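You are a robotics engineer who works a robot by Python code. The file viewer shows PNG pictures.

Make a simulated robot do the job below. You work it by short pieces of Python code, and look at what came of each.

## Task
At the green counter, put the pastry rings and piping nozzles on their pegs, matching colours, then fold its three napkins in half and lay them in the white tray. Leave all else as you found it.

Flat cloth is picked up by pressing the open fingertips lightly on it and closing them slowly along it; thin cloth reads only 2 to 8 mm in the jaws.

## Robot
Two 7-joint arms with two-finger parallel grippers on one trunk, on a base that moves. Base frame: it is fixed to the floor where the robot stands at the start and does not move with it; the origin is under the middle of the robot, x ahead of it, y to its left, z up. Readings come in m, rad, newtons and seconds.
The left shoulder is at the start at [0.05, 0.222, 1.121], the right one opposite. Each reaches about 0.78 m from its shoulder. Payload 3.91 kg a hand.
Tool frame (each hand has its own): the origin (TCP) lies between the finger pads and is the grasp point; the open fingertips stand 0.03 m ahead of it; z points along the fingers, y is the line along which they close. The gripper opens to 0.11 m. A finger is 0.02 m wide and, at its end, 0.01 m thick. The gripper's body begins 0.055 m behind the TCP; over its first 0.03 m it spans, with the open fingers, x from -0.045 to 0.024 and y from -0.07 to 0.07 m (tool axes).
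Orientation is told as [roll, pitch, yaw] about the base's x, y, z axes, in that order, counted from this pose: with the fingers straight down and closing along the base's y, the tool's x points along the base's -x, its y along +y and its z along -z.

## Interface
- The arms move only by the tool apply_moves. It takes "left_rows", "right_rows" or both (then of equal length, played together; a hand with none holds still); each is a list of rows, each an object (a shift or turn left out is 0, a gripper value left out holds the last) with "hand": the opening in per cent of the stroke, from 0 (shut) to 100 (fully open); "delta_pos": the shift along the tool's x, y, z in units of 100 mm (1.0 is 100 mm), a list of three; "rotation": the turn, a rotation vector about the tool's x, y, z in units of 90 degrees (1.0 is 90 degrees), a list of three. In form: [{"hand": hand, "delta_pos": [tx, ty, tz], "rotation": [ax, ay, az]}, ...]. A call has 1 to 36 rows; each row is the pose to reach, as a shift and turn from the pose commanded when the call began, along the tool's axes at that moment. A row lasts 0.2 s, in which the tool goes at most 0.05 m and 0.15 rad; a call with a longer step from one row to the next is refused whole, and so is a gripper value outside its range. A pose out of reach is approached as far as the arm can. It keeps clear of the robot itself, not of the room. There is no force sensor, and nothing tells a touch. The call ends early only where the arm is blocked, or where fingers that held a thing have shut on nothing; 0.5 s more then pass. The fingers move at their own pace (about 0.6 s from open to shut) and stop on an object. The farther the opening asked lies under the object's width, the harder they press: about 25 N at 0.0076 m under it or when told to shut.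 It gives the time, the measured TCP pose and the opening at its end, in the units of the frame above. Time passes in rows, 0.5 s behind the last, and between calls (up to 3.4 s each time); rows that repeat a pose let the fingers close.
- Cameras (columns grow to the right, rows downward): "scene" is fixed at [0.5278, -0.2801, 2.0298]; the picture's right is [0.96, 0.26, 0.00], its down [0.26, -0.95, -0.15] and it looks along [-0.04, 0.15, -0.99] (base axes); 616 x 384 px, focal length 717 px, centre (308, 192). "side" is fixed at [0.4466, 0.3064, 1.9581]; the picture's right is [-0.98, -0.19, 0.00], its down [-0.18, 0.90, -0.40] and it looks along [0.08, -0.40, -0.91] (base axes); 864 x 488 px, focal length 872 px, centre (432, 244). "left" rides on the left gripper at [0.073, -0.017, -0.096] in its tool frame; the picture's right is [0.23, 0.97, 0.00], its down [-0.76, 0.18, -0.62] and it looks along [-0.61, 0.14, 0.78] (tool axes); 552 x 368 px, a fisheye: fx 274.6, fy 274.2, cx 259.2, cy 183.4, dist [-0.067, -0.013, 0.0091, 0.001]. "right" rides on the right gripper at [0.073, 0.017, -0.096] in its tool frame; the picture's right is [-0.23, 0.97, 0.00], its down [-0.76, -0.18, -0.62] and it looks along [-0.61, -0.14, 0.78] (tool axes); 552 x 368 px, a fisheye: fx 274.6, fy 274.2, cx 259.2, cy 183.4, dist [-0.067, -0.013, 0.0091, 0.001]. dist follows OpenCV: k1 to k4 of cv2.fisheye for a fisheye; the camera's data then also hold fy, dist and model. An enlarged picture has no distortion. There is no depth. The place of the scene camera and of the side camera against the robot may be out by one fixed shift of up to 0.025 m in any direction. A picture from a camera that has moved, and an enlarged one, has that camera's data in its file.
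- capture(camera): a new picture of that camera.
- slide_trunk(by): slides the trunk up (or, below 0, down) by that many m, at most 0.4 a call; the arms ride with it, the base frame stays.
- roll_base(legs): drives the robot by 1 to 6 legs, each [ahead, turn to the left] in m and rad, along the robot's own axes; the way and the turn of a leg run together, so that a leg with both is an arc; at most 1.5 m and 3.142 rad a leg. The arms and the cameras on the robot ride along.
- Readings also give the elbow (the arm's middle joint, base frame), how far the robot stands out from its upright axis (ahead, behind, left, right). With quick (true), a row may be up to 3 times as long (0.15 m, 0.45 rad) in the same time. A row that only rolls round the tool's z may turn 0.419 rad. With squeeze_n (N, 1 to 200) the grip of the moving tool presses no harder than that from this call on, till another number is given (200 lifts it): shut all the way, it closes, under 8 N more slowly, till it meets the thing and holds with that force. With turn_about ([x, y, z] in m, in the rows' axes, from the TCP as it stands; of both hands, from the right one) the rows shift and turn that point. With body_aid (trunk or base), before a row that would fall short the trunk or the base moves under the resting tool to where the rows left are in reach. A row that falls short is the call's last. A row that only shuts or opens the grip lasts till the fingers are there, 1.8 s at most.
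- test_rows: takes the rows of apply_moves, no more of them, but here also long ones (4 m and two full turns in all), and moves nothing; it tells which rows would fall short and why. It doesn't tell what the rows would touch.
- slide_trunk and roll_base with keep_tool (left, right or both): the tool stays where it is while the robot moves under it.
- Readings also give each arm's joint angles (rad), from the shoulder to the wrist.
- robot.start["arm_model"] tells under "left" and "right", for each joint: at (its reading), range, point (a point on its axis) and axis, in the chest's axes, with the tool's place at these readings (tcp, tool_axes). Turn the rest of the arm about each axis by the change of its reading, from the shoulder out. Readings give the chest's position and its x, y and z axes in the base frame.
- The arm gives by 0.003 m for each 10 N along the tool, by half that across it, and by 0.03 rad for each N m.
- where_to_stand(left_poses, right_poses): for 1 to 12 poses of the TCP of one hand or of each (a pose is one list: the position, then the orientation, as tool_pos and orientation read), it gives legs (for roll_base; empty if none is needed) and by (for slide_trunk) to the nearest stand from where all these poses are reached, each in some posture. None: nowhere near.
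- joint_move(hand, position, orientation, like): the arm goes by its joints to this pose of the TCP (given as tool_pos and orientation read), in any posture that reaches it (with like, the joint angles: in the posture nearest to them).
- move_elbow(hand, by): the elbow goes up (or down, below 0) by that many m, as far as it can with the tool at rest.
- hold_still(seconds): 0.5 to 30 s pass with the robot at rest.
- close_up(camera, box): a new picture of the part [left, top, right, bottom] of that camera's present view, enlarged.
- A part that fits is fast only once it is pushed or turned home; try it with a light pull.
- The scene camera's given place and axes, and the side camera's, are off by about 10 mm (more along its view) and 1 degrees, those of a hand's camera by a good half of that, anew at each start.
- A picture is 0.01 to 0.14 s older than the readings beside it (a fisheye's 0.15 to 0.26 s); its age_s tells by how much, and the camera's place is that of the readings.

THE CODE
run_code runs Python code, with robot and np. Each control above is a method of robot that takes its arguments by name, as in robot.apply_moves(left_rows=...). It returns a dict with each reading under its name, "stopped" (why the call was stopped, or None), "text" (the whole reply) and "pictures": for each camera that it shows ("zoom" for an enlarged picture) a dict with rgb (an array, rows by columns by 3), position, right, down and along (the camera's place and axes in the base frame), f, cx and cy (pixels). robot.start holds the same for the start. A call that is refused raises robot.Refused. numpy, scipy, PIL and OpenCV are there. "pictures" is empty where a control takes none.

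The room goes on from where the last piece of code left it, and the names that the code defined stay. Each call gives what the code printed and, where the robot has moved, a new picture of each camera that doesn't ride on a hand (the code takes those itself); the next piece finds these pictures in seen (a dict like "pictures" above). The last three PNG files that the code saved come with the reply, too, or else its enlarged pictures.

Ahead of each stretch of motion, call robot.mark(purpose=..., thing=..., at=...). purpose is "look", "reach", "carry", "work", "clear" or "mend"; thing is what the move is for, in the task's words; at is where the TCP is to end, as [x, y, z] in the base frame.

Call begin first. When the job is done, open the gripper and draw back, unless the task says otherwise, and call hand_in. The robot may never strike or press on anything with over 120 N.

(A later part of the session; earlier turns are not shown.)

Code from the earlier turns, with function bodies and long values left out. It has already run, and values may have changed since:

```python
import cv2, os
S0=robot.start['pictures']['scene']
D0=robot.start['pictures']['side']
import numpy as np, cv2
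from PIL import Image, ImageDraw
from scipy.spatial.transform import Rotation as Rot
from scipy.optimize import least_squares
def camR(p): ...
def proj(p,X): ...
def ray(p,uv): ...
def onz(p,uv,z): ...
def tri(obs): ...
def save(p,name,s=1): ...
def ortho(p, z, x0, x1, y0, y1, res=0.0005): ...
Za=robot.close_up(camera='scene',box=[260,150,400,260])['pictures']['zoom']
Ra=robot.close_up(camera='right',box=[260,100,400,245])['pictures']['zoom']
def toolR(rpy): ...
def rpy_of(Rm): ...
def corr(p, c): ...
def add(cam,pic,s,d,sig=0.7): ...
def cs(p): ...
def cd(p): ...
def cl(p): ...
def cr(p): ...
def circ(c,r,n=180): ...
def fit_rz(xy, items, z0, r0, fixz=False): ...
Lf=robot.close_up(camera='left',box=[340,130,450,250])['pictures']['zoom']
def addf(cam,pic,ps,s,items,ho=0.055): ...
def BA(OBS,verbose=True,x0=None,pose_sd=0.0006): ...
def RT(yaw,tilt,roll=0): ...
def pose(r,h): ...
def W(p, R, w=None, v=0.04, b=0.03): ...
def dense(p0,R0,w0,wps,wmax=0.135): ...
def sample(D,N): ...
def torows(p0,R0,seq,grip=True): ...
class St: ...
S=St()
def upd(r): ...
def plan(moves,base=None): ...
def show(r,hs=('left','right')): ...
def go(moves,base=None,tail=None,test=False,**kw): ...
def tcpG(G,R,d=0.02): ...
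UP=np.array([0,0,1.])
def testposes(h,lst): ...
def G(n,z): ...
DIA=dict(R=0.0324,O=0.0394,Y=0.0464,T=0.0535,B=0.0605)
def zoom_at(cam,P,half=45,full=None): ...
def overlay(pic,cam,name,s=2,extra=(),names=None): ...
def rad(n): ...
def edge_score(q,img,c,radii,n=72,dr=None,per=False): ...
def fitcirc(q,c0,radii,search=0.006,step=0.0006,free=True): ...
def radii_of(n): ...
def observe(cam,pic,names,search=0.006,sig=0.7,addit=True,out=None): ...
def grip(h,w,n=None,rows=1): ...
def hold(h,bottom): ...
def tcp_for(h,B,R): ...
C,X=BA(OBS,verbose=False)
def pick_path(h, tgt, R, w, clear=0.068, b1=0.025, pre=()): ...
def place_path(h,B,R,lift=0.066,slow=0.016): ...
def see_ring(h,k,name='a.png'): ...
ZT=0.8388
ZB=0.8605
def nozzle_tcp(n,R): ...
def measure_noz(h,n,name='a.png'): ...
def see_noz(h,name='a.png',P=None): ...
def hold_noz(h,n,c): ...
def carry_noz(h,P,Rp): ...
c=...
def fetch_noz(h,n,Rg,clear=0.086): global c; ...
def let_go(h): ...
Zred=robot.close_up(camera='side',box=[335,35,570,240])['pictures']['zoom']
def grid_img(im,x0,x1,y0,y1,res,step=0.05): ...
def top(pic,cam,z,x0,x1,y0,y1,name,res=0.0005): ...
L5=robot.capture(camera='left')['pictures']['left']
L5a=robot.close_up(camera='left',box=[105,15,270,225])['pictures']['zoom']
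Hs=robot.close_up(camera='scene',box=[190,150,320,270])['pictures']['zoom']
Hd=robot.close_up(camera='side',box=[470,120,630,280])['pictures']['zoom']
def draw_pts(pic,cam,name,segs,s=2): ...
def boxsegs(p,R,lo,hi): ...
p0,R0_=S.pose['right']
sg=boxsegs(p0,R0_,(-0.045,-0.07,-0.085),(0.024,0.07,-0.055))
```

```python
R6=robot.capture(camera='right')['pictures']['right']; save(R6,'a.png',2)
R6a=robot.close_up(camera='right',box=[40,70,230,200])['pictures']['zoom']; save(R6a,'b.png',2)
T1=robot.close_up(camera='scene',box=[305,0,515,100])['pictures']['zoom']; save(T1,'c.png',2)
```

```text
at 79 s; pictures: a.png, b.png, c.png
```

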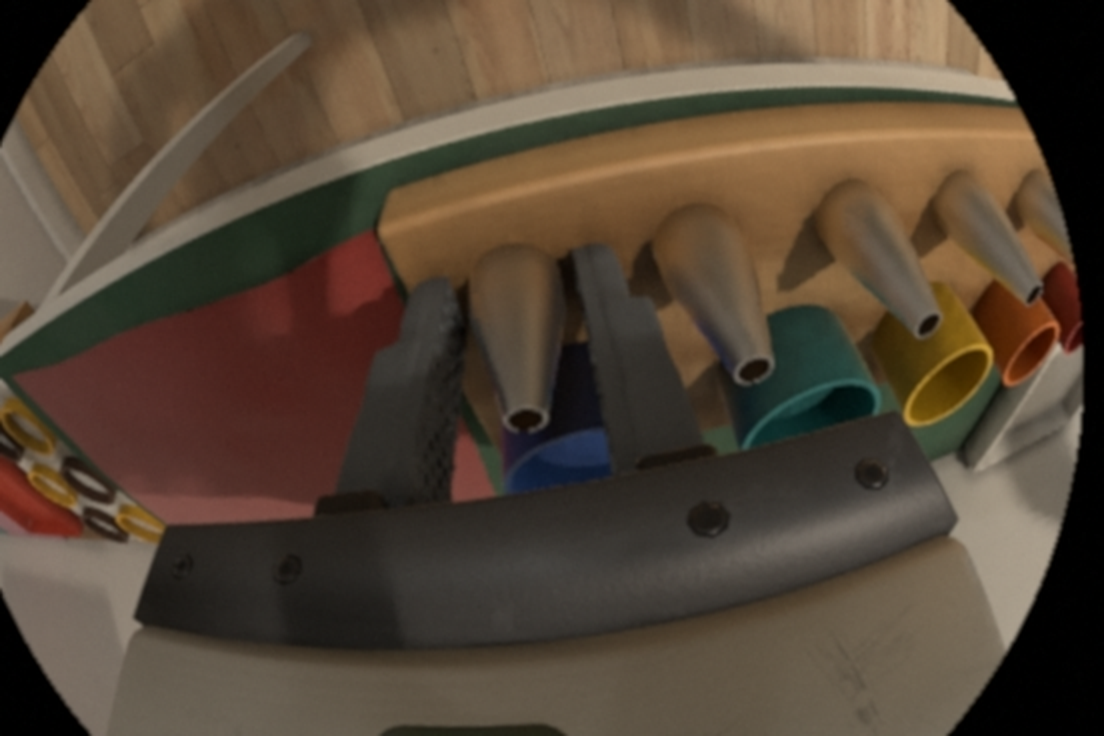

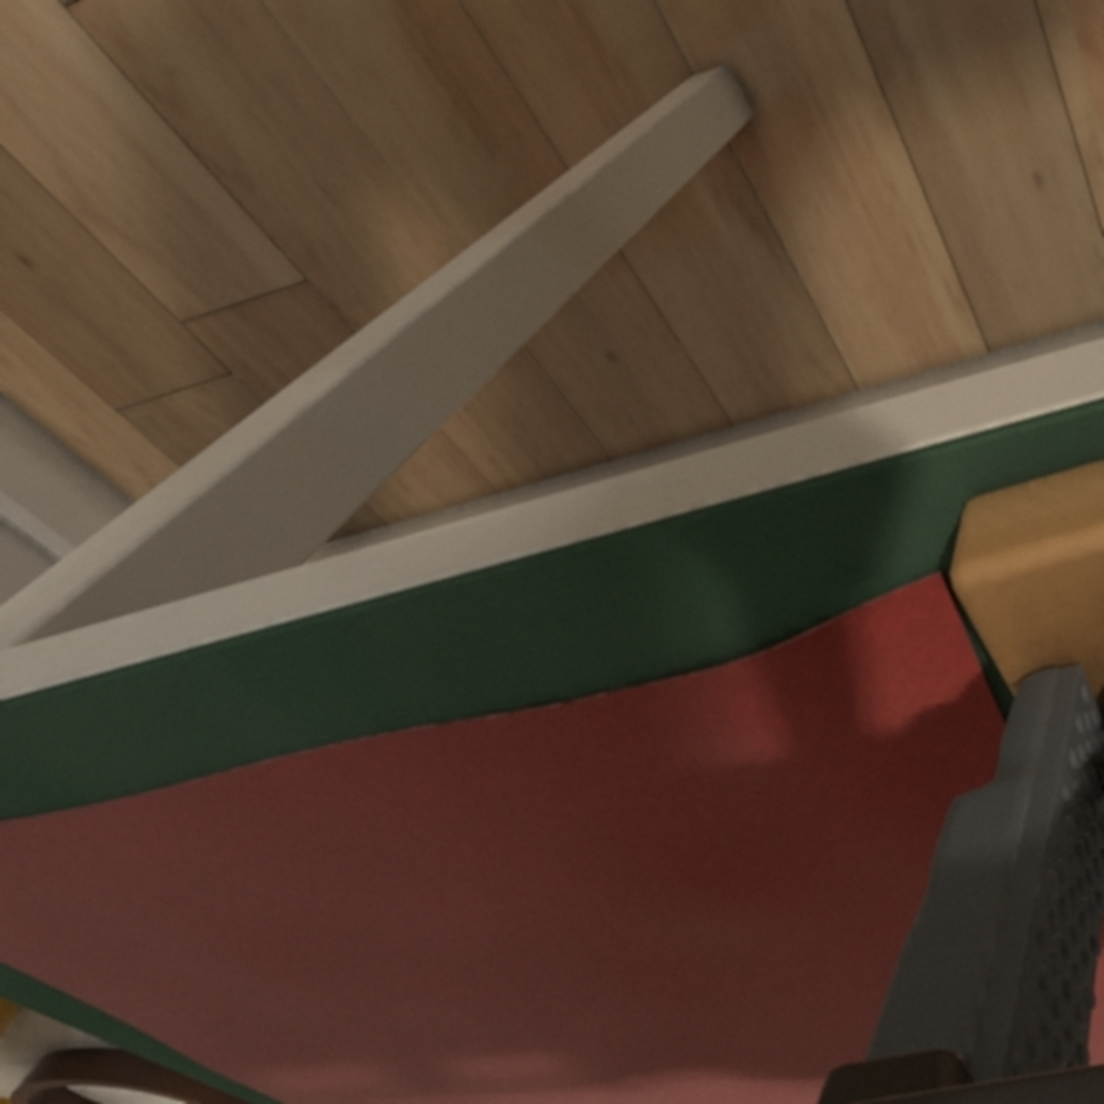

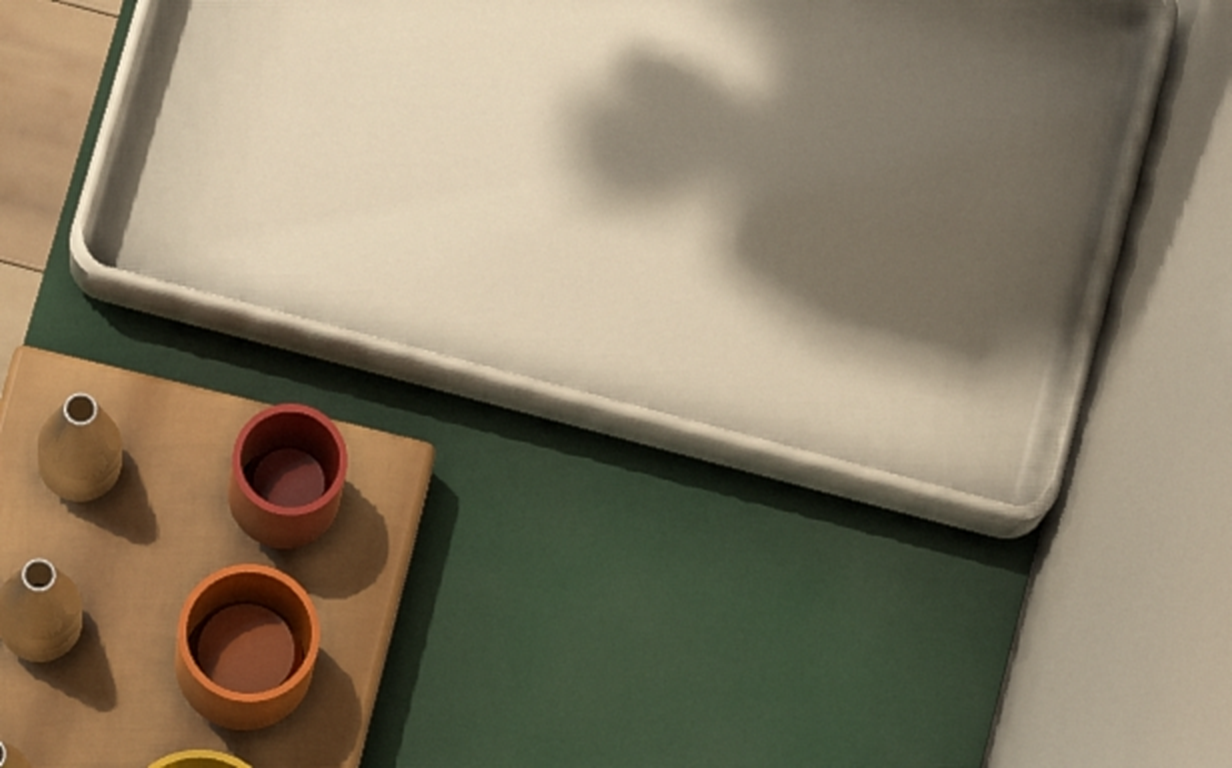

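```python
for z in (0.855,0.860,0.865):
    f=lambda p,s,l:[tuple(np.round(onz(p,np.array(uv)/s,z)[:2],4).tolist()) for uv in l]
    print(z,'-y outer L5',f(cl(L5a),2,[(268,240),(384,945)]),'-y inner scene',f(cs(T1),2,[(120,268),(1000,502)]))
    print('   +y outer L5',f(cl(L5a),2,[(890,350),(795,1000)]),'+y outer L0',f(cl(Lf),2,[(770,0),(470,430),(172,862)]))
    print('   front outer L5',f(cl(L5a),2,[(340,154),(850,277)]),'front scene',f(cs(T1),2,[(133,0),(73,220)]),'back outer scene',f(cs(T1),2,[(1172,50),(1062,480)]))
print('floor',[np.round(onz(cs(T1),np.array(uv)/2,0.843),4) for uv in [(1015,495),(1048,360)]])
print('red corner',tri([(cr(R6a),np.array((941,571))/2),(cr(Ra),np.array((93,232))/2),(cs(Za),np.array((173,653))/2)]))
print('leg foot',onz(cr(R6a),np.array((722,67))/2,0.0))
AM=robot.start['arm_model']
def fk(h,q):
    m=AM[h]; T=np.eye(4); pts=[]
    for i in range(7):
        pt=np.array(m['point'][i]); pts.append(T[:3,:3]@pt+T[:3,3])
        Ri=Rot.from_rotvec(np.array(m['axis'][i])/np.linalg.norm(m['axis'][i])*(q[i]-m['at'][i])).as_matrix()
        Ti=np.eye(4); Ti[:3,:3]=Ri; Ti[:3,3]=pt-Ri@pt; T=T@Ti
    return T[:3,:3]@np.array(m['tcp'])+T[:3,3],T[:3,:3]@np.array(m['tool_axes']).T,pts
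def ik(h,p,R,base,q0,zc=1.1211):
    Rb=Rot.from_euler('z',base[2],degrees=True).as_matrix(); o=np.array([base[0],base[1],zc])
    pl_=Rb.T@(np.array(p)-o); Rl_=Rb.T@R; rg=np.array(AM[h]['range']); q0=np.array(q0)
    def f(q):
        pp,RR,pts=fk(h,q)
        return np.r_[(pp-pl_)*100,Rot.from_matrix(RR@Rl_.T).as_rotvec()*30,(q-q0)*0.05,(pts[3][2]-0.5*(pts[5][2])-0.05)*1.0]
    s=least_squares(f,np.clip(q0,rg[:,0]+.06,rg[:,1]-.06),bounds=(rg[:,0]+.05,rg[:,1]-.05))
    pp,RR,pts=fk(h,s.x)
    return s.x,np.linalg.norm(s.fun[:6])/100,[Rb@x+o for x in pts]
print(fk('right',S.r['right_joint angles'])[0]+[0,0,1.1211],S.pose['right'][0])
```

```text
0.855 -y outer L5 [(0.4435, 0.1339), (0.7025, 0.1357)] -y inner scene [(0.4361, 0.1438), (0.6975, 0.1458)]
   +y outer L5 [(0.4333, 0.3068), (0.6979, 0.3119)] +y outer L0 [(0.4638, 0.312), (0.5557, 0.3132), (0.6889, 0.3158)]
   front outer L5 [(0.4191, 0.156), (0.4177, 0.2924)] front scene [(0.4173, 0.2236), (0.419, 0.154)] back outer scene [(0.7122, 0.2918), (0.7129, 0.157)]
0.86 -y outer L5 [(0.4425, 0.1365), (0.6977, 0.1382)] -y inner scene [(0.4366, 0.142), (0.6968, 0.144)]
   +y outer L5 [(0.4325, 0.3068), (0.6932, 0.3118)] +y outer L0 [(0.4625, 0.3078), (0.5529, 0.309), (0.6839, 0.3115)]
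   front outer L5 [(0.4185, 0.1582), (0.4171, 0.2927)] front scene [(0.4178, 0.2214), (0.4196, 0.1522)] back outer scene [(0.7115, 0.2894), (0.7122, 0.1551)]
0.865 -y outer L5 [(0.4415, 0.139), (0.6929, 0.1407)] -y inner scene [(0.437, 0.1402), (0.6961, 0.1421)]
   +y outer L5 [(0.4316, 0.3068), (0.6885, 0.3118)] +y outer L0 [(0.4613, 0.3036), (0.5501, 0.3048), (0.6788, 0.3073)]
   front outer L5 [(0.4178, 0.1605), (0.4165, 0.2929)] front scene [(0.4183, 0.2193), (0.4201, 0.1503)] back outer scene [(0.7107, 0.2869), (0.7114, 0.1533)]
floor [array([0.7028, 0.1534, 0.843 ]), array([0.7021, 0.1955, 0.843 ])]
red corner (array([ 0.43529322, -0.20479903,  0.83898   ]), [np.float64(0.00018985496152251378), np.float64(0.0003089729203132013), np.float64(0.00028694166479119874)])
leg foot [ 0.45026883 -0.51538971  0.        ]
[ 0.44484542 -0.16594021  0.89414926] [ 0.4448 -0.1658  0.8943]
at 79 s; pictures: none, as the robot has not moved
```

```python
ZT=0.8383
def RL(yaw,tilt,lean):
    # lean>0: the wrist goes toward the hand's +y
    return Rot.from_euler('z',yaw,degrees=True).as_matrix()@Rot.from_euler('x',-lean,degrees=True).as_matrix()@RT(0,tilt)
def tipto(P,R): return np.array(P,float)-R[:,2]*0.03
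def segdist(a,b,c,d):
    t=np.linspace(0,1,25)[:,None]; A=a+(b-a)*t; B=c+(d-c)*t
    return np.linalg.norm(A[:,None]-B[None],axis=2).min()
def check(base,PL,RLm,PR,RRm,label='',zc=1.1211):
    ql,el,pl_=ik('left',tipto(PL,RLm),RLm,base,[1.6,0.3,-1.7,1.2,1.5,-1.3,1.0],zc)
    qr,er,pr_=ik('right',tipto(PR,RRm),RRm,base,[1.7,0.5,-1.9,1.6,-1.6,1.2,-2.3],zc)
    sl=[(pl_[1],pl_[3]),(pl_[3],pl_[5]),(pl_[5],tipto(PL,RLm))]; sr=[(pr_[1],pr_[3]),(pr_[3],pr_[5]),(pr_[5],tipto(PR,RRm))]
    dm=min(segdist(*a,*b) for a in sl for b in sr)
    print(label,base,'err %.3f %.3f'%(el,er),'gap %.3f'%dm,'\n   L',np.round(ql,2),'elbow',np.round(pl_[3],2),'\n   R',np.round(qr,2),'elbow',np.round(pr_[3],2))
print(RL(0,5,30)[:,2])
for b in [(0.13,-0.04,-36),(0.15,-0.05,-38)]:
    check(b,(0.661,-0.334,ZT),RT(0,5),(0.467,-0.334,ZT),RT(0,5),'red pick')
    check(b,(0.661,-0.334,1.03),RT(0,8),(0.467,-0.334,1.03),RT(0,8),'red up')
for b in [(0.15,0.48,-25),(0.15,0.52,-30)]:
    check(b,(0.661,0.15,0.96),RL(0,10,0),(0.467,0.15,0.96),RL(0,8,0),'tray first touch')
    check(b,(0.661,0.255,0.853),RL(0,10,35),(0.467,0.255,0.853),RL(0,8,35),'tray end')
    check(b,(0.652,0.45,ZT),RT(0,6),(0.458,0.45,ZT),RT(0,5),'blue pick')
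    check((b[0],b[1],30),(0.553,0.819,ZT),RT(90,0),(0.553,0.625,ZT),RT(90,0),'yellow side by side')
```

```text
[ 0.08715574 -0.49809735 -0.86272992]
red pick (0.13, -0.04, -36) err 0.000 0.000 gap 0.181 
   L [ 1.59  0.03 -1.98  0.7   1.82 -1.3   1.28] elbow [ 0.54 -0.07  1.12] 
   R [ 1.66  0.37 -1.89  1.68 -1.58  1.21 -2.46] elbow [ 0.22 -0.49  1.14]
red up (0.13, -0.04, -36) err 0.000 0.000 gap 0.177 
   L [ 1.91  0.01 -1.89  0.65  1.89 -1.61  1.23] elbow [ 0.52 -0.07  1.21] 
   R [ 1.99  0.41 -1.68  1.66 -1.26  1.48 -2.54] elbow [ 0.19 -0.48  1.23]
red pick (0.15, -0.05, -38) err 0.000 0.000 gap 0.190 
   L [ 1.62  0.18 -1.94  0.98  1.73 -1.29  1.44] elbow [ 0.58 -0.06  1.13] 
   R [ 1.66  0.35 -1.88  1.74 -1.6   1.21 -2.41] elbow [ 0.23 -0.5   1.14]
red up (0.15, -0.05, -38) err 0.000 0.000 gap 0.186 
   L [ 1.94  0.16 -1.85  0.94  1.85 -1.6   1.39] elbow [ 0.56 -0.05  1.22] 
   R [ 1.99  0.4  -1.66  1.72 -1.26  1.48 -2.49] elbow [ 0.2  -0.49  1.23]
tray first touch (0.15, 0.48, -25) err 0.026 0.000 gap 0.165 
   L [ 1.68 -0.35 -1.57  0.4   1.48 -1.54  1.18] elbow [0.48 0.44 1.15] 
   R [ 1.96  0.82 -1.84  1.97 -1.41  1.37 -2.46] elbow [ 0.2  -0.01  1.2 ]
tray end (0.15, 0.48, -25) err 0.000 0.000 gap 0.184 
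   L [ 1.58  0.47 -1.88  1.56  1.35 -0.66  1.71] elbow [0.59 0.65 1.12] 
   R [ 1.63  0.11 -1.93  1.92 -1.89  1.79 -1.79] elbow [0.37 0.12 1.13]
blue pick (0.15, 0.48, -25) err 0.000 0.000 gap 0.187 
   L [ 1.66  0.71 -1.9   1.76  1.48 -1.28  1.5 ] elbow [0.58 0.72 1.14] 
   R [ 1.65 -0.1  -1.84  1.81 -1.65  1.27 -1.66] elbow [0.39 0.18 1.14]
yellow side by side (0.15, 0.48, 30) err 0.000 0.000 gap 0.194 
   L [ 1.64  0.34 -1.9   1.3   1.72 -1.29  1.98] elbow [0.29 0.91 1.13] 
   R [ 1.66  0.45 -1.89  1.76 -1.54  1.28 -2.9 ] elbow [0.6  0.35 1.14]
tray first touch (0.15, 0.52, -30) err 0.036 0.000 gap 0.165 
   L [ 1.67 -0.35 -1.57  0.31  1.47 -1.52  1.18] elbow [0.48 0.45 1.15] 
   R [ 1.93  0.76 -1.85  1.83 -1.39  1.36 -2.63] elbow [0.17 0.03 1.2 ]
tray end (0.15, 0.52, -30) err 0.000 0.000 gap 0.184 
   L [ 1.57  0.48 -1.88  1.52  1.32 -0.67  1.78] elbow [0.6  0.65 1.12] 
   R [ 1.63  0.15 -1.93  1.9  -1.96  1.75 -1.93] elbow [0.33 0.13 1.13]
blue pick (0.15, 0.52, -30) err 0.000 0.000 gap 0.189 
   L [ 1.66  0.72 -1.9   1.74  1.48 -1.29  1.57] elbow [0.6  0.73 1.14] 
   R [ 1.65 -0.06 -1.84  1.82 -1.65  1.26 -1.78] elbow [0.36 0.19 1.14]
yellow side by side (0.15, 0.52, 30) err 0.000 0.000 gap 0.194 
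   L [ 1.64  0.28 -1.89  1.35  1.71 -1.29  2.09] elbow [0.3  0.94 1.14] 
   R [ 1.67  0.59 -1.91  1.9  -1.58  1.28 -2.89] elbow [0.6  0.35 1.14]
at 79 s; pictures: none, as the robot has not moved
```

```python
def Rz(d): return Rot.from_euler('z',d,degrees=True).as_matrix()
def basepose(r=None):
    r=r or S.r; a=np.array(r['chest axes']); return np.array(r['chest position']), np.degrees(np.arctan2(a[0][1],a[0][0]))
print(basepose())
WO=0.075
p0,R0_=S.pose['right']
wr=[W(p0+UP*0.085,R0_,b=0.035),W([0.386,-0.056,0.99],RT(38,5),WO)]
wl=[W([0.539,0.064,0.99],RT(38,5),WO)]
t=go({'left':wl,'right':wr},test=True)
if 'every row is in reach' in t['text']:
    robot.mark(purpose='reach',thing='red napkin',at=[0.467,-0.334,0.868])
    r=go({'left':wl,'right':wr},squeeze_n=200); print(r['stands out'])
```

```text
(array([0.    , 0.    , 1.1214]), np.float64(0.0))
10 rows: every row is in reach
left 10 rows; off by mm [ 0.5 -0.1  0.3] deg [-0.12  0.15  0.1 ]
right 10 rows; off by mm [-0.5  0.5 -0.4] deg [-0.25 -0.33  0.47]
left t 81.2 pos [0.5395, 0.0639, 0.9903] rpy [ 0.  -4.8 38.1] w 0.0753 q [1.796, 0.232, -1.752, 1.178, 1.738, -1.539, 1.59] elbow [0.338, 0.272, 1.184]
right t 81.2 pos [0.3855, -0.0555, 0.9896] rpy [-0.4 -5.1 38.5] w 0.0747 q [1.929, 0.487, -1.773, 1.948, -1.353, 1.37, -2.395] elbow [0.306, -0.344, 1.214]
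[0.59, 0.29, 0.34, 0.4]
at 81 s; pictures: scene, side
```

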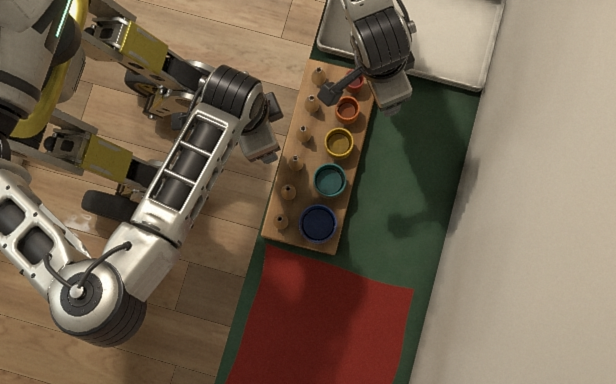

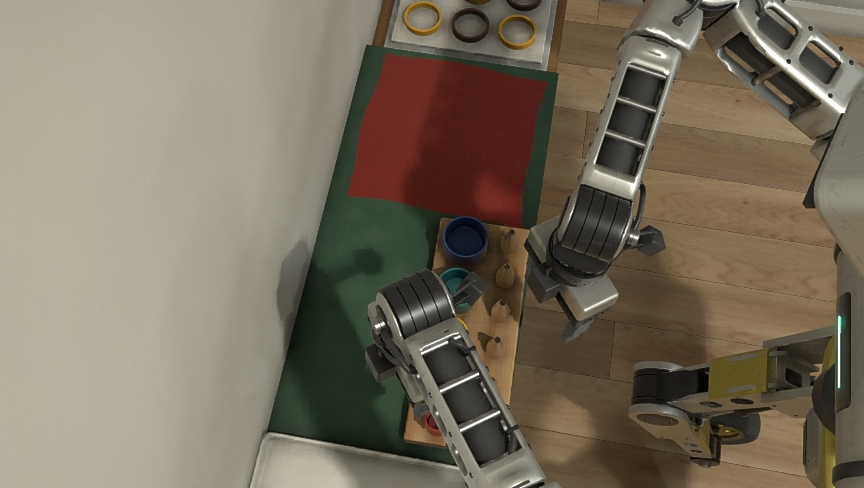

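```python
def napkin_outline(pic,cam,z,x0,x1,y0,y1,col,res=0.0005,name=None):
    im=ortho(corr(pic,C[cam]),z,x0,x1,y0,y1,res).astype(float); r_,g_,b_=im[...,0],im[...,1],im[...,2]
    m={'red':(r_>1.7*g_)&(r_>1.7*b_)&(r_>35),'blue':(b_>1.25*g_)&(b_>1.35*r_),'yellow':(r_>1.1*g_)&(g_>1.6*b_)&(r_>80)}[col]
    m=cv2.morphologyEx(m.astype(np.uint8),cv2.MORPH_OPEN,np.ones((5,5),np.uint8))
    n,lab,stt,_=cv2.connectedComponentsWithStats(m); m=lab==1+np.argmax(stt[1:,4])
    ii,jj=np.nonzero(m); P=np.stack([x1-ii*res,y1-jj*res],1)
    if name: 
        o=im.astype(np.uint8).copy(); cn,_=cv2.findContours(m.astype(np.uint8),cv2.RETR_EXTERNAL,cv2.CHAIN_APPROX_NONE); cv2.drawContours(o,cn,-1,(255,0,255),1); grid_img(o,x0,x1,y0,y1,res).save(name)
    print('centroid',np.round(P.mean(0),4),'area',round(m.sum()*res*res,4))
    for xx in np.arange(P[:,0].min()+0.02,P[:,0].max()-0.01,0.035):
        s=P[np.abs(P[:,0]-xx)<0.002]; print('  x %.3f: y %.4f..%.4f mid %.4f'%(xx,s[:,1].min(),s[:,1].max(),(s[:,1].min()+s[:,1].max())/2))
    for yy in np.arange(P[:,1].min()+0.02,P[:,1].max()-0.01,0.035):
        s=P[np.abs(P[:,1]-yy)<0.002]; print('  y %.3f: x %.4f..%.4f mid %.4f'%(yy,s[:,0].min(),s[:,0].max(),(s[:,0].min()+s[:,0].max())/2))
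    return P
Zred=robot.close_up(camera='side',box=[335,35,570,240])['pictures']['zoom']
P=napkin_outline(Zred,'side',0.839,0.39,0.74,-0.52,-0.14,'red',name='a.png')
robot.mark(purpose='reach',thing='red napkin',at=[0.467,-0.334,0.868])
r=robot.roll_base(legs=[[0.1616,-0.663]]); upd(r); print(r['text']); print(basepose())
```

```text
centroid [ 0.5647 -0.3344] area 0.062
  x 0.455: y -0.4530..-0.2065 mid -0.3297
  x 0.490: y -0.4545..-0.2080 mid -0.3313
  x 0.525: y -0.4595..-0.2080 mid -0.3337
  x 0.560: y -0.4625..-0.2090 mid -0.3357
  x 0.595: y -0.4625..-0.2120 mid -0.3373
  x 0.630: y -0.4605..-0.2140 mid -0.3373
  x 0.665: y -0.4585..-0.2120 mid -0.3353
  y -0.443: x 0.4350..0.6845 mid 0.5597
  y -0.408: x 0.4400..0.6855 mid 0.5627
  y -0.373: x 0.4415..0.6905 mid 0.5660
  y -0.338: x 0.4410..0.6940 mid 0.5675
  y -0.303: x 0.4420..0.6925 mid 0.5673
  y -0.268: x 0.4435..0.6890 mid 0.5662
  y -0.233: x 0.4400..0.6875 mid 0.5637
t: 83.8
left_tool_pos: [0.6118, -0.3356, 0.9908]
left_orientation: [0.0, -0.084, -0.005]
left_width: 0.0753
left_joint angles: [1.796, 0.234, -1.751, 1.182, 1.738, -1.539, 1.59]
left_elbow: [0.583, -0.047, 1.184]
right_tool_pos: [0.417, -0.3344, 0.9898]
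right_orientation: [0.0, -0.086, -0.002]
right_width: 0.0747
right_joint angles: [1.925, 0.489, -1.772, 1.944, -1.346, 1.37, -2.396]
right_elbow: [0.176, -0.512, 1.213]
trunk travel left (down, up): [-0.364, 0.119]
robot x, y, heading: [0.1455, -0.0495, -0.666]
stands out: [0.59, 0.29, 0.34, 0.41]
chest position: [0.149, -0.0516, 1.122]
chest axes: [[0.7847, -0.6199, 0.0002], [0.6199, 0.7847, 0.0], [-0.0001, 0.0001, 1.0]]
(array([ 0.149 , -0.0516,  1.122 ]), np.float64(-38.30815110977349))
at 84 s; pictures: scene, side, a.png
```

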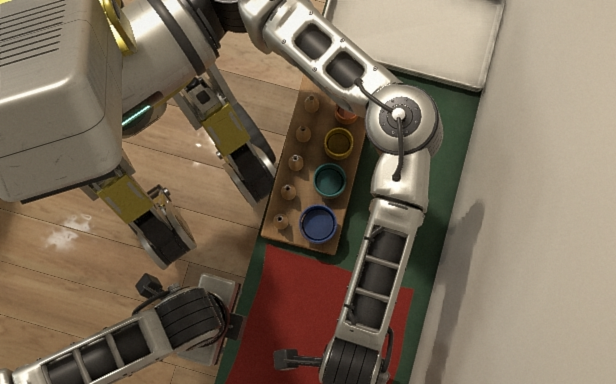

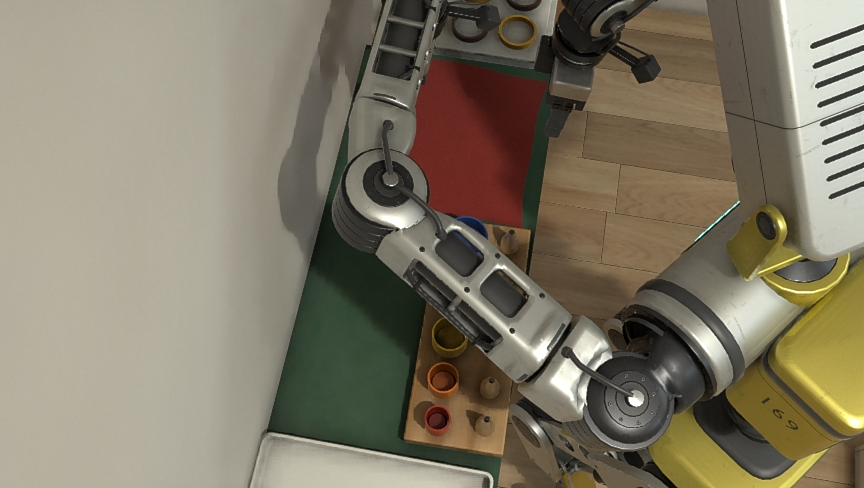

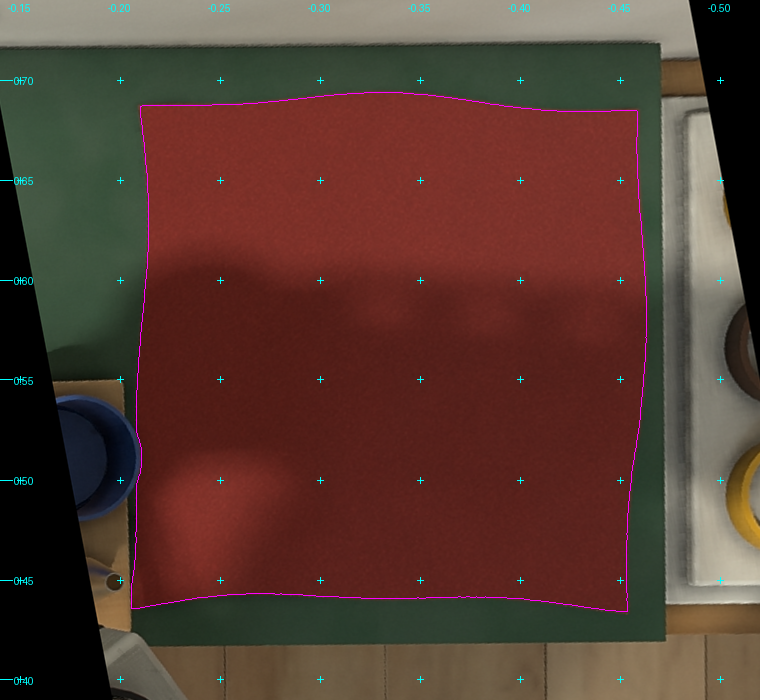

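```python
L7=robot.capture(camera='left')['pictures']['left']; R7=robot.capture(camera='right')['pictures']['right']
top(R7,'right',0.839,0.39,0.74,-0.52,-0.04,'a.png'); top(L7,'left',0.839,0.39,0.74,-0.52,-0.04,'b.png')
R7a=zoom_at('right',[G('P1',ZB+0.045),G('pB',ZB+0.032),G('P3',ZB+0.045)],30,R7)
overlay(R7a,'right','c.png',extra=[(G('P%d'%i,ZB+0.0455),0.0046) for i in range(1,7)]+[(G('p'+k,ZB+0.032),DIA[k]/2) for k in 'BTY'],names=[])
```

```text
at 84 s; pictures: a.png, b.png, c.png
```

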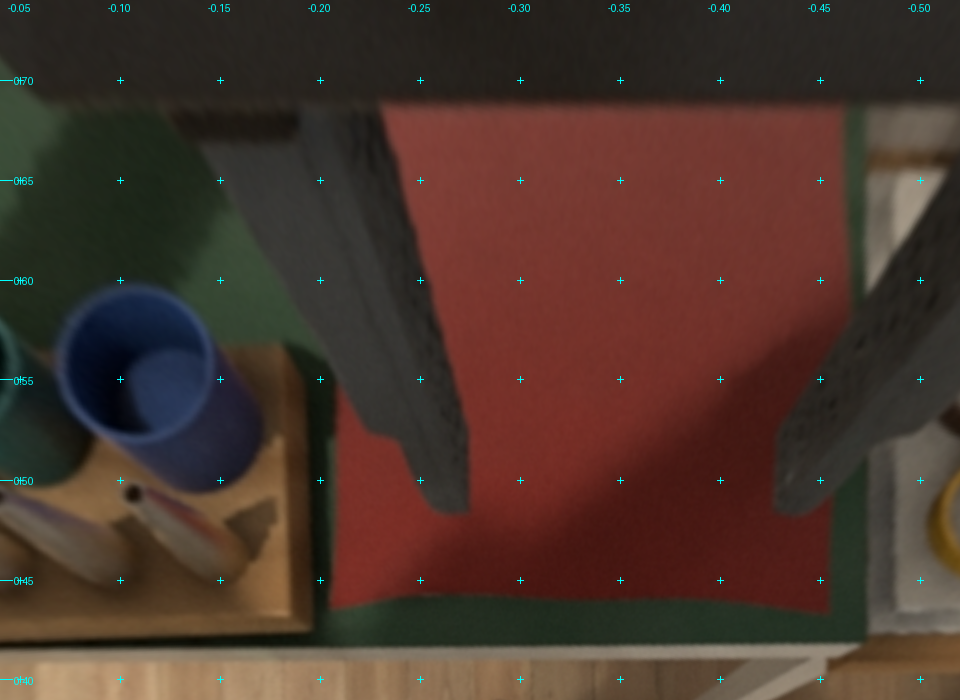

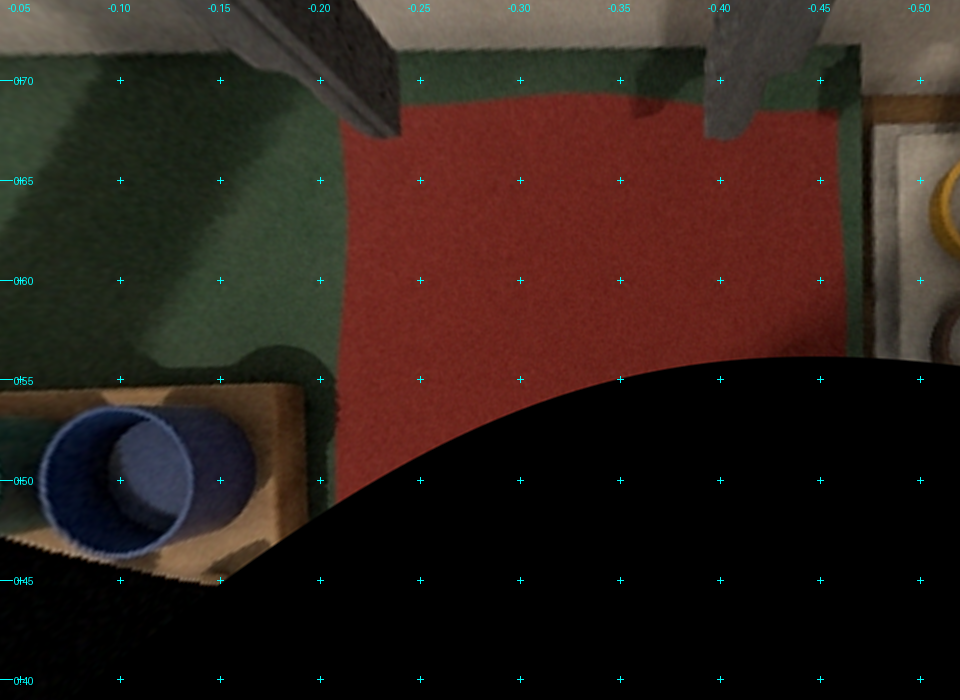

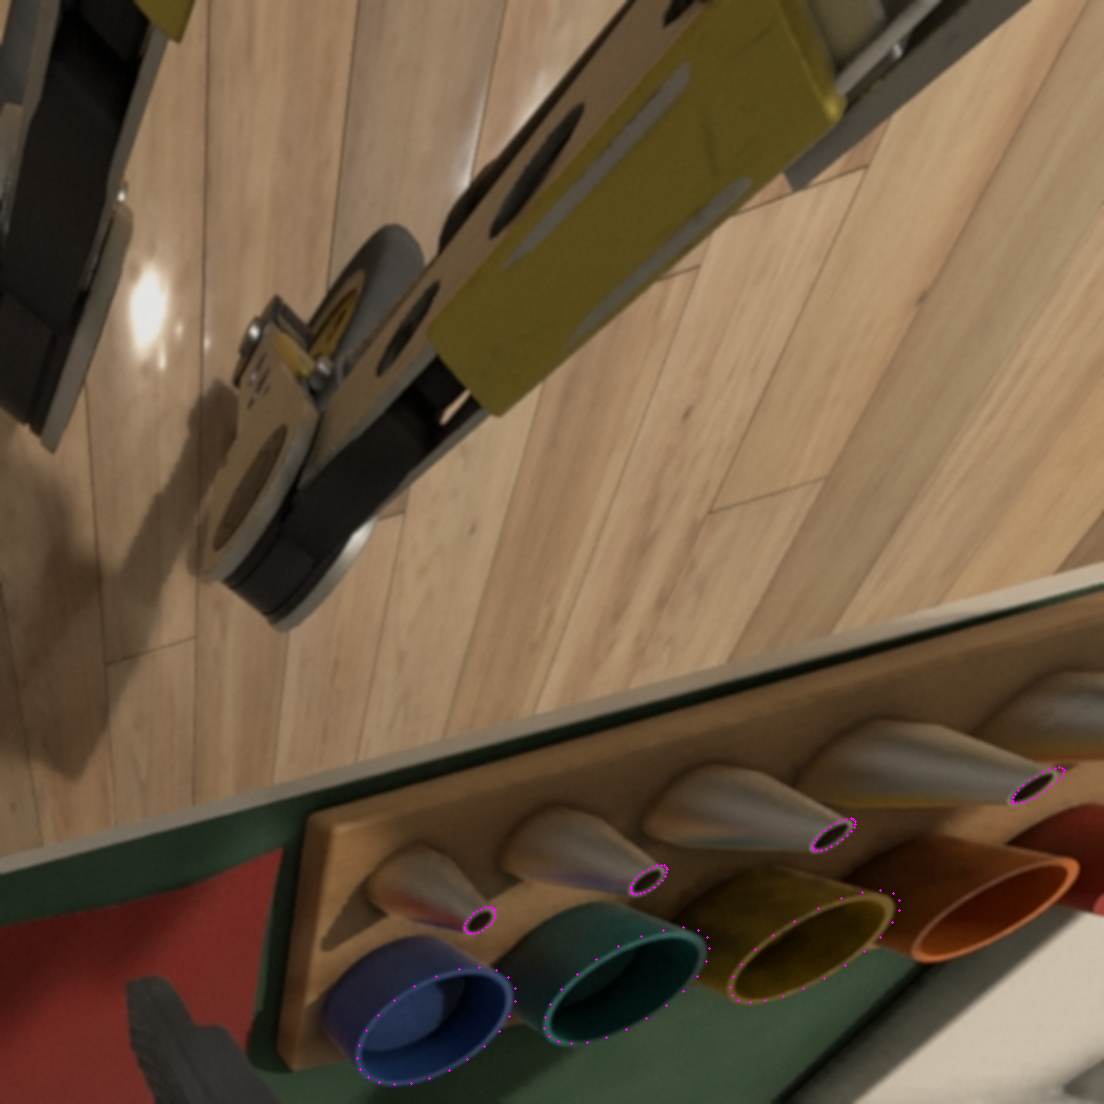

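```python
Rf_=RT(-1,5); Rn_=RT(-1,4)
PLf=np.array([0.661,-0.3364,0.8385]); PRn=np.array([0.468,-0.3322,0.8385])
def down(P,R,w=None): return [W(tipto(P+UP*0.045,R),R,w,b=0.02),W(tipto(P+UP*0.008,R),R,v=0.025,b=0),W(tipto(P,R),R,v=0.005)]
mv={'left':down(PLf,Rf_),'right':down(PRn,Rn_)}
t=go(mv,test=True)
if 'every row is in reach' in t['text']:
    robot.mark(purpose='reach',thing='red napkin',at=list(tipto(PLf,Rf_)))
    r=go(mv)
    def both(s=1.5,name='a.png'):
        global LL,RR
        LL=robot.capture(camera='left')['pictures']['left']; RR=robot.capture(camera='right')['pictures']['right']
        save(np.hstack([LL['rgb'],RR['rgb']]),name,s)
    both()
```

```text
7 rows: every row is in reach
left 7 rows; off by mm [ 0.2 -0.3  3.2] deg [-0.11  0.19  0.3 ]
right 7 rows; off by mm [0.2 0.3 3.6] deg [-0.   -0.13  0.31]
left t 85.5 pos [0.6586, -0.3367, 0.8716] rpy [-0.1 -4.8 -0.7] w 0.0753 q [1.569, 0.199, -1.824, 0.97, 1.63, -1.347, 1.431] elbow [0.583, -0.06, 1.117]
right t 85.5 pos [0.4661, -0.3319, 0.872] rpy [ 0.  -4.1 -0.7] w 0.0747 q [1.677, 0.316, -1.901, 1.712, -1.557, 1.21, -2.414] elbow [0.23, -0.494, 1.147]
at 86 s; pictures: scene, side, a.png
```

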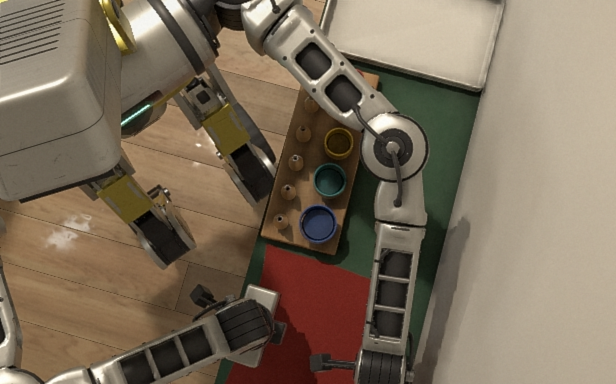

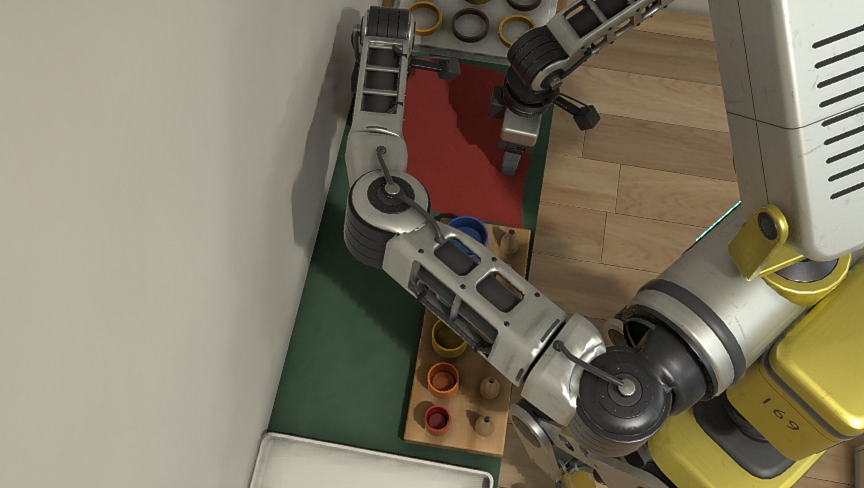

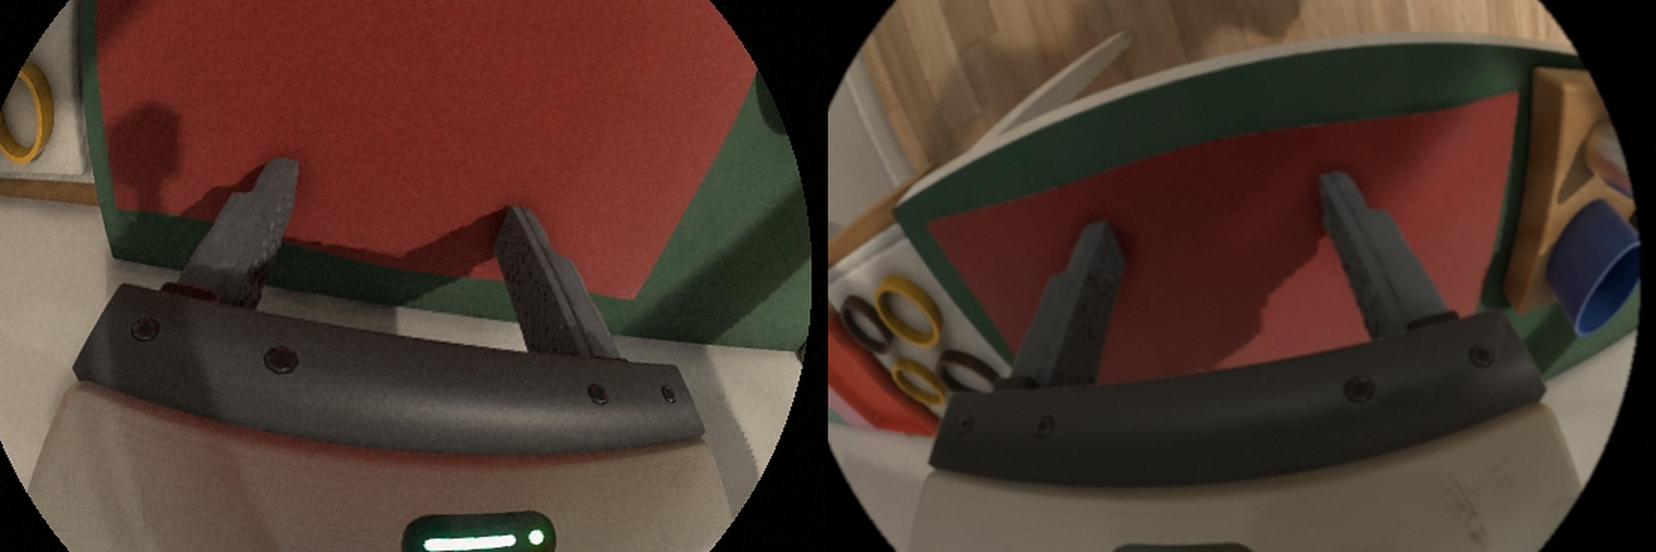

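```python
def pinch(hs,w0,ease=0.001,n=10):
    rows=[{'hand':float(w0*(1-(i+1)/n)/0.11*100),'delta_pos':[0,0,-ease/0.1]} for i in range(n)]
    r=robot.apply_moves(**{h+'_rows':rows for h in hs}); upd(r)
    for h in hs: S.cw[h]=0.0; p,R=S.cmd[h]; S.cmd[h]=(p-R[:,2]*ease,R)
    show(r,hs); return r
robot.mark(purpose='work',thing='red napkin',at=list(tipto(PLf,Rf_)))
r=pinch(['left','right'],WO); both()
z=robot.close_up(camera='side',box=[335,20,570,240])['pictures']['zoom']; save(z,'b.png',1.5)
```

```text
left t 89.7 pos [0.6579, -0.3372, 0.8716] rpy [ 0.1 -4.7 -1.2] w 0.0025 q [1.569, 0.197, -1.82, 0.969, 1.63, -1.353, 1.422] elbow [0.5829, -0.061, 1.117]
right t 89.7 pos [0.4671, -0.3339, 0.8745] rpy [-0.6 -4.6 -0.9] w 0.0063 q [1.684, 0.318, -1.901, 1.717, -1.567, 1.213, -2.402] elbow [0.23, -0.494, 1.149]
at 90 s; pictures: scene, side, a.png, b.png
```

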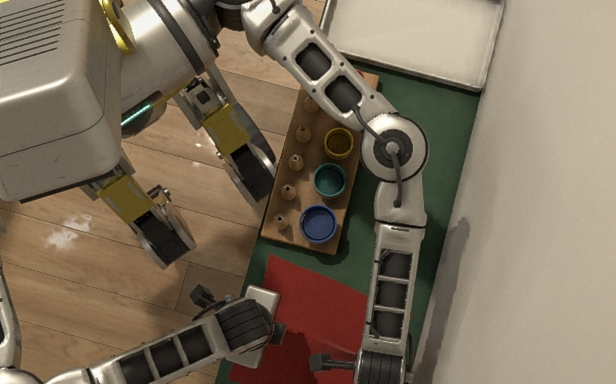

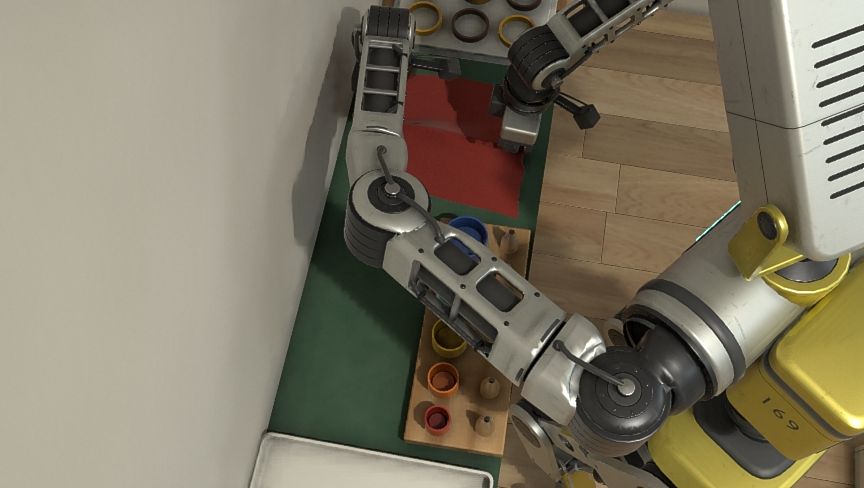

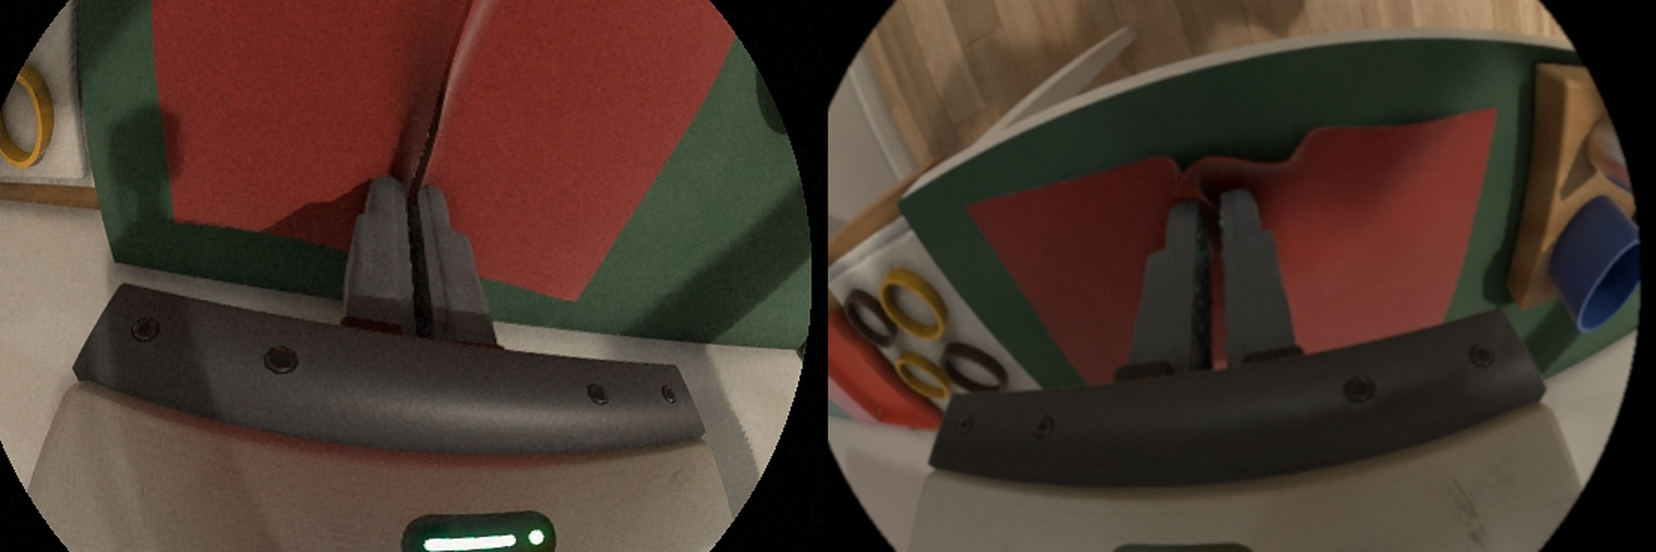

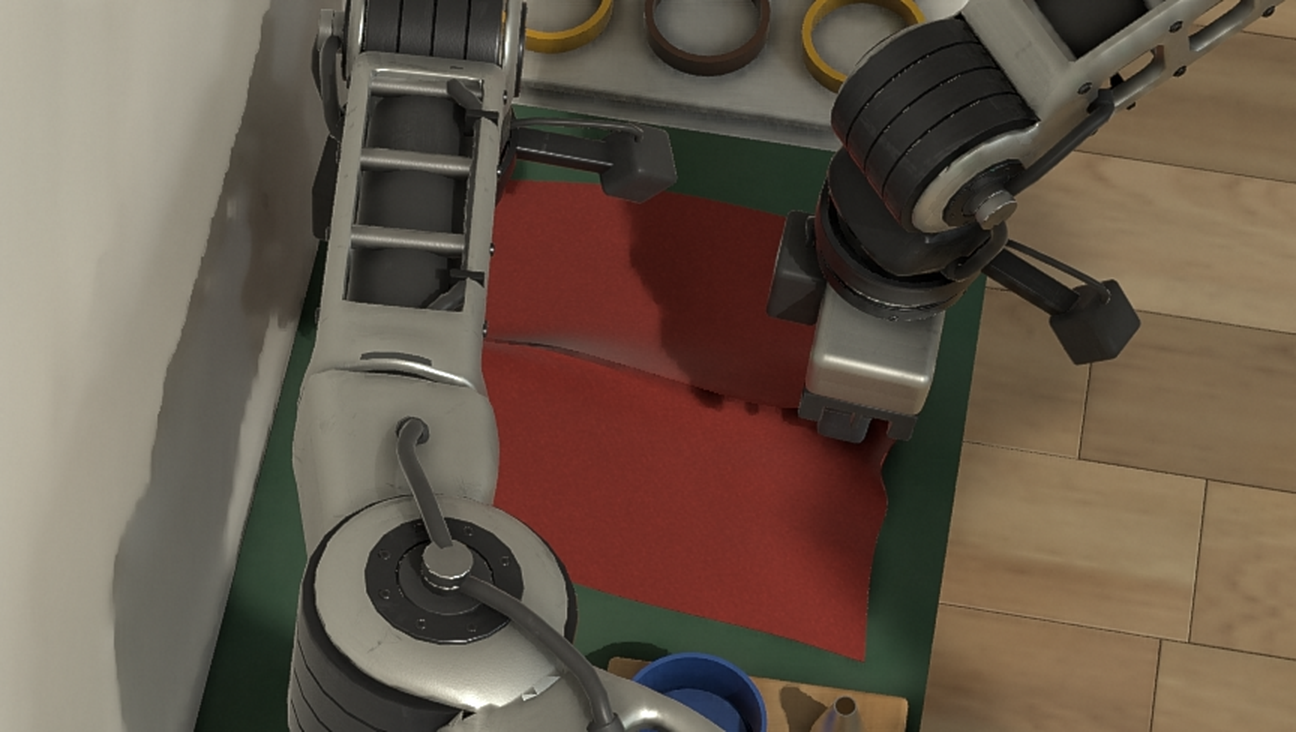

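```python
zl=robot.close_up(camera='left',box=[215,30,345,175])['pictures']['zoom']; save(zl,'a.png',2)
zr=robot.close_up(camera='right',box=[195,70,335,190])['pictures']['zoom']; save(zr,'b.png',2)
top(RR,'right',0.839,0.39,0.74,-0.52,-0.14,'c1.png'); top(LL,'left',0.839,0.39,0.74,-0.52,-0.14,'c2.png')
Image.fromarray(np.hstack([np.array(Image.open('c1.png')),np.array(Image.open('c2.png'))])).save('c.png'); os.remove('c1.png'); os.remove('c2.png')
```

```text
at 90 s; pictures: a.png, b.png, c.png
```

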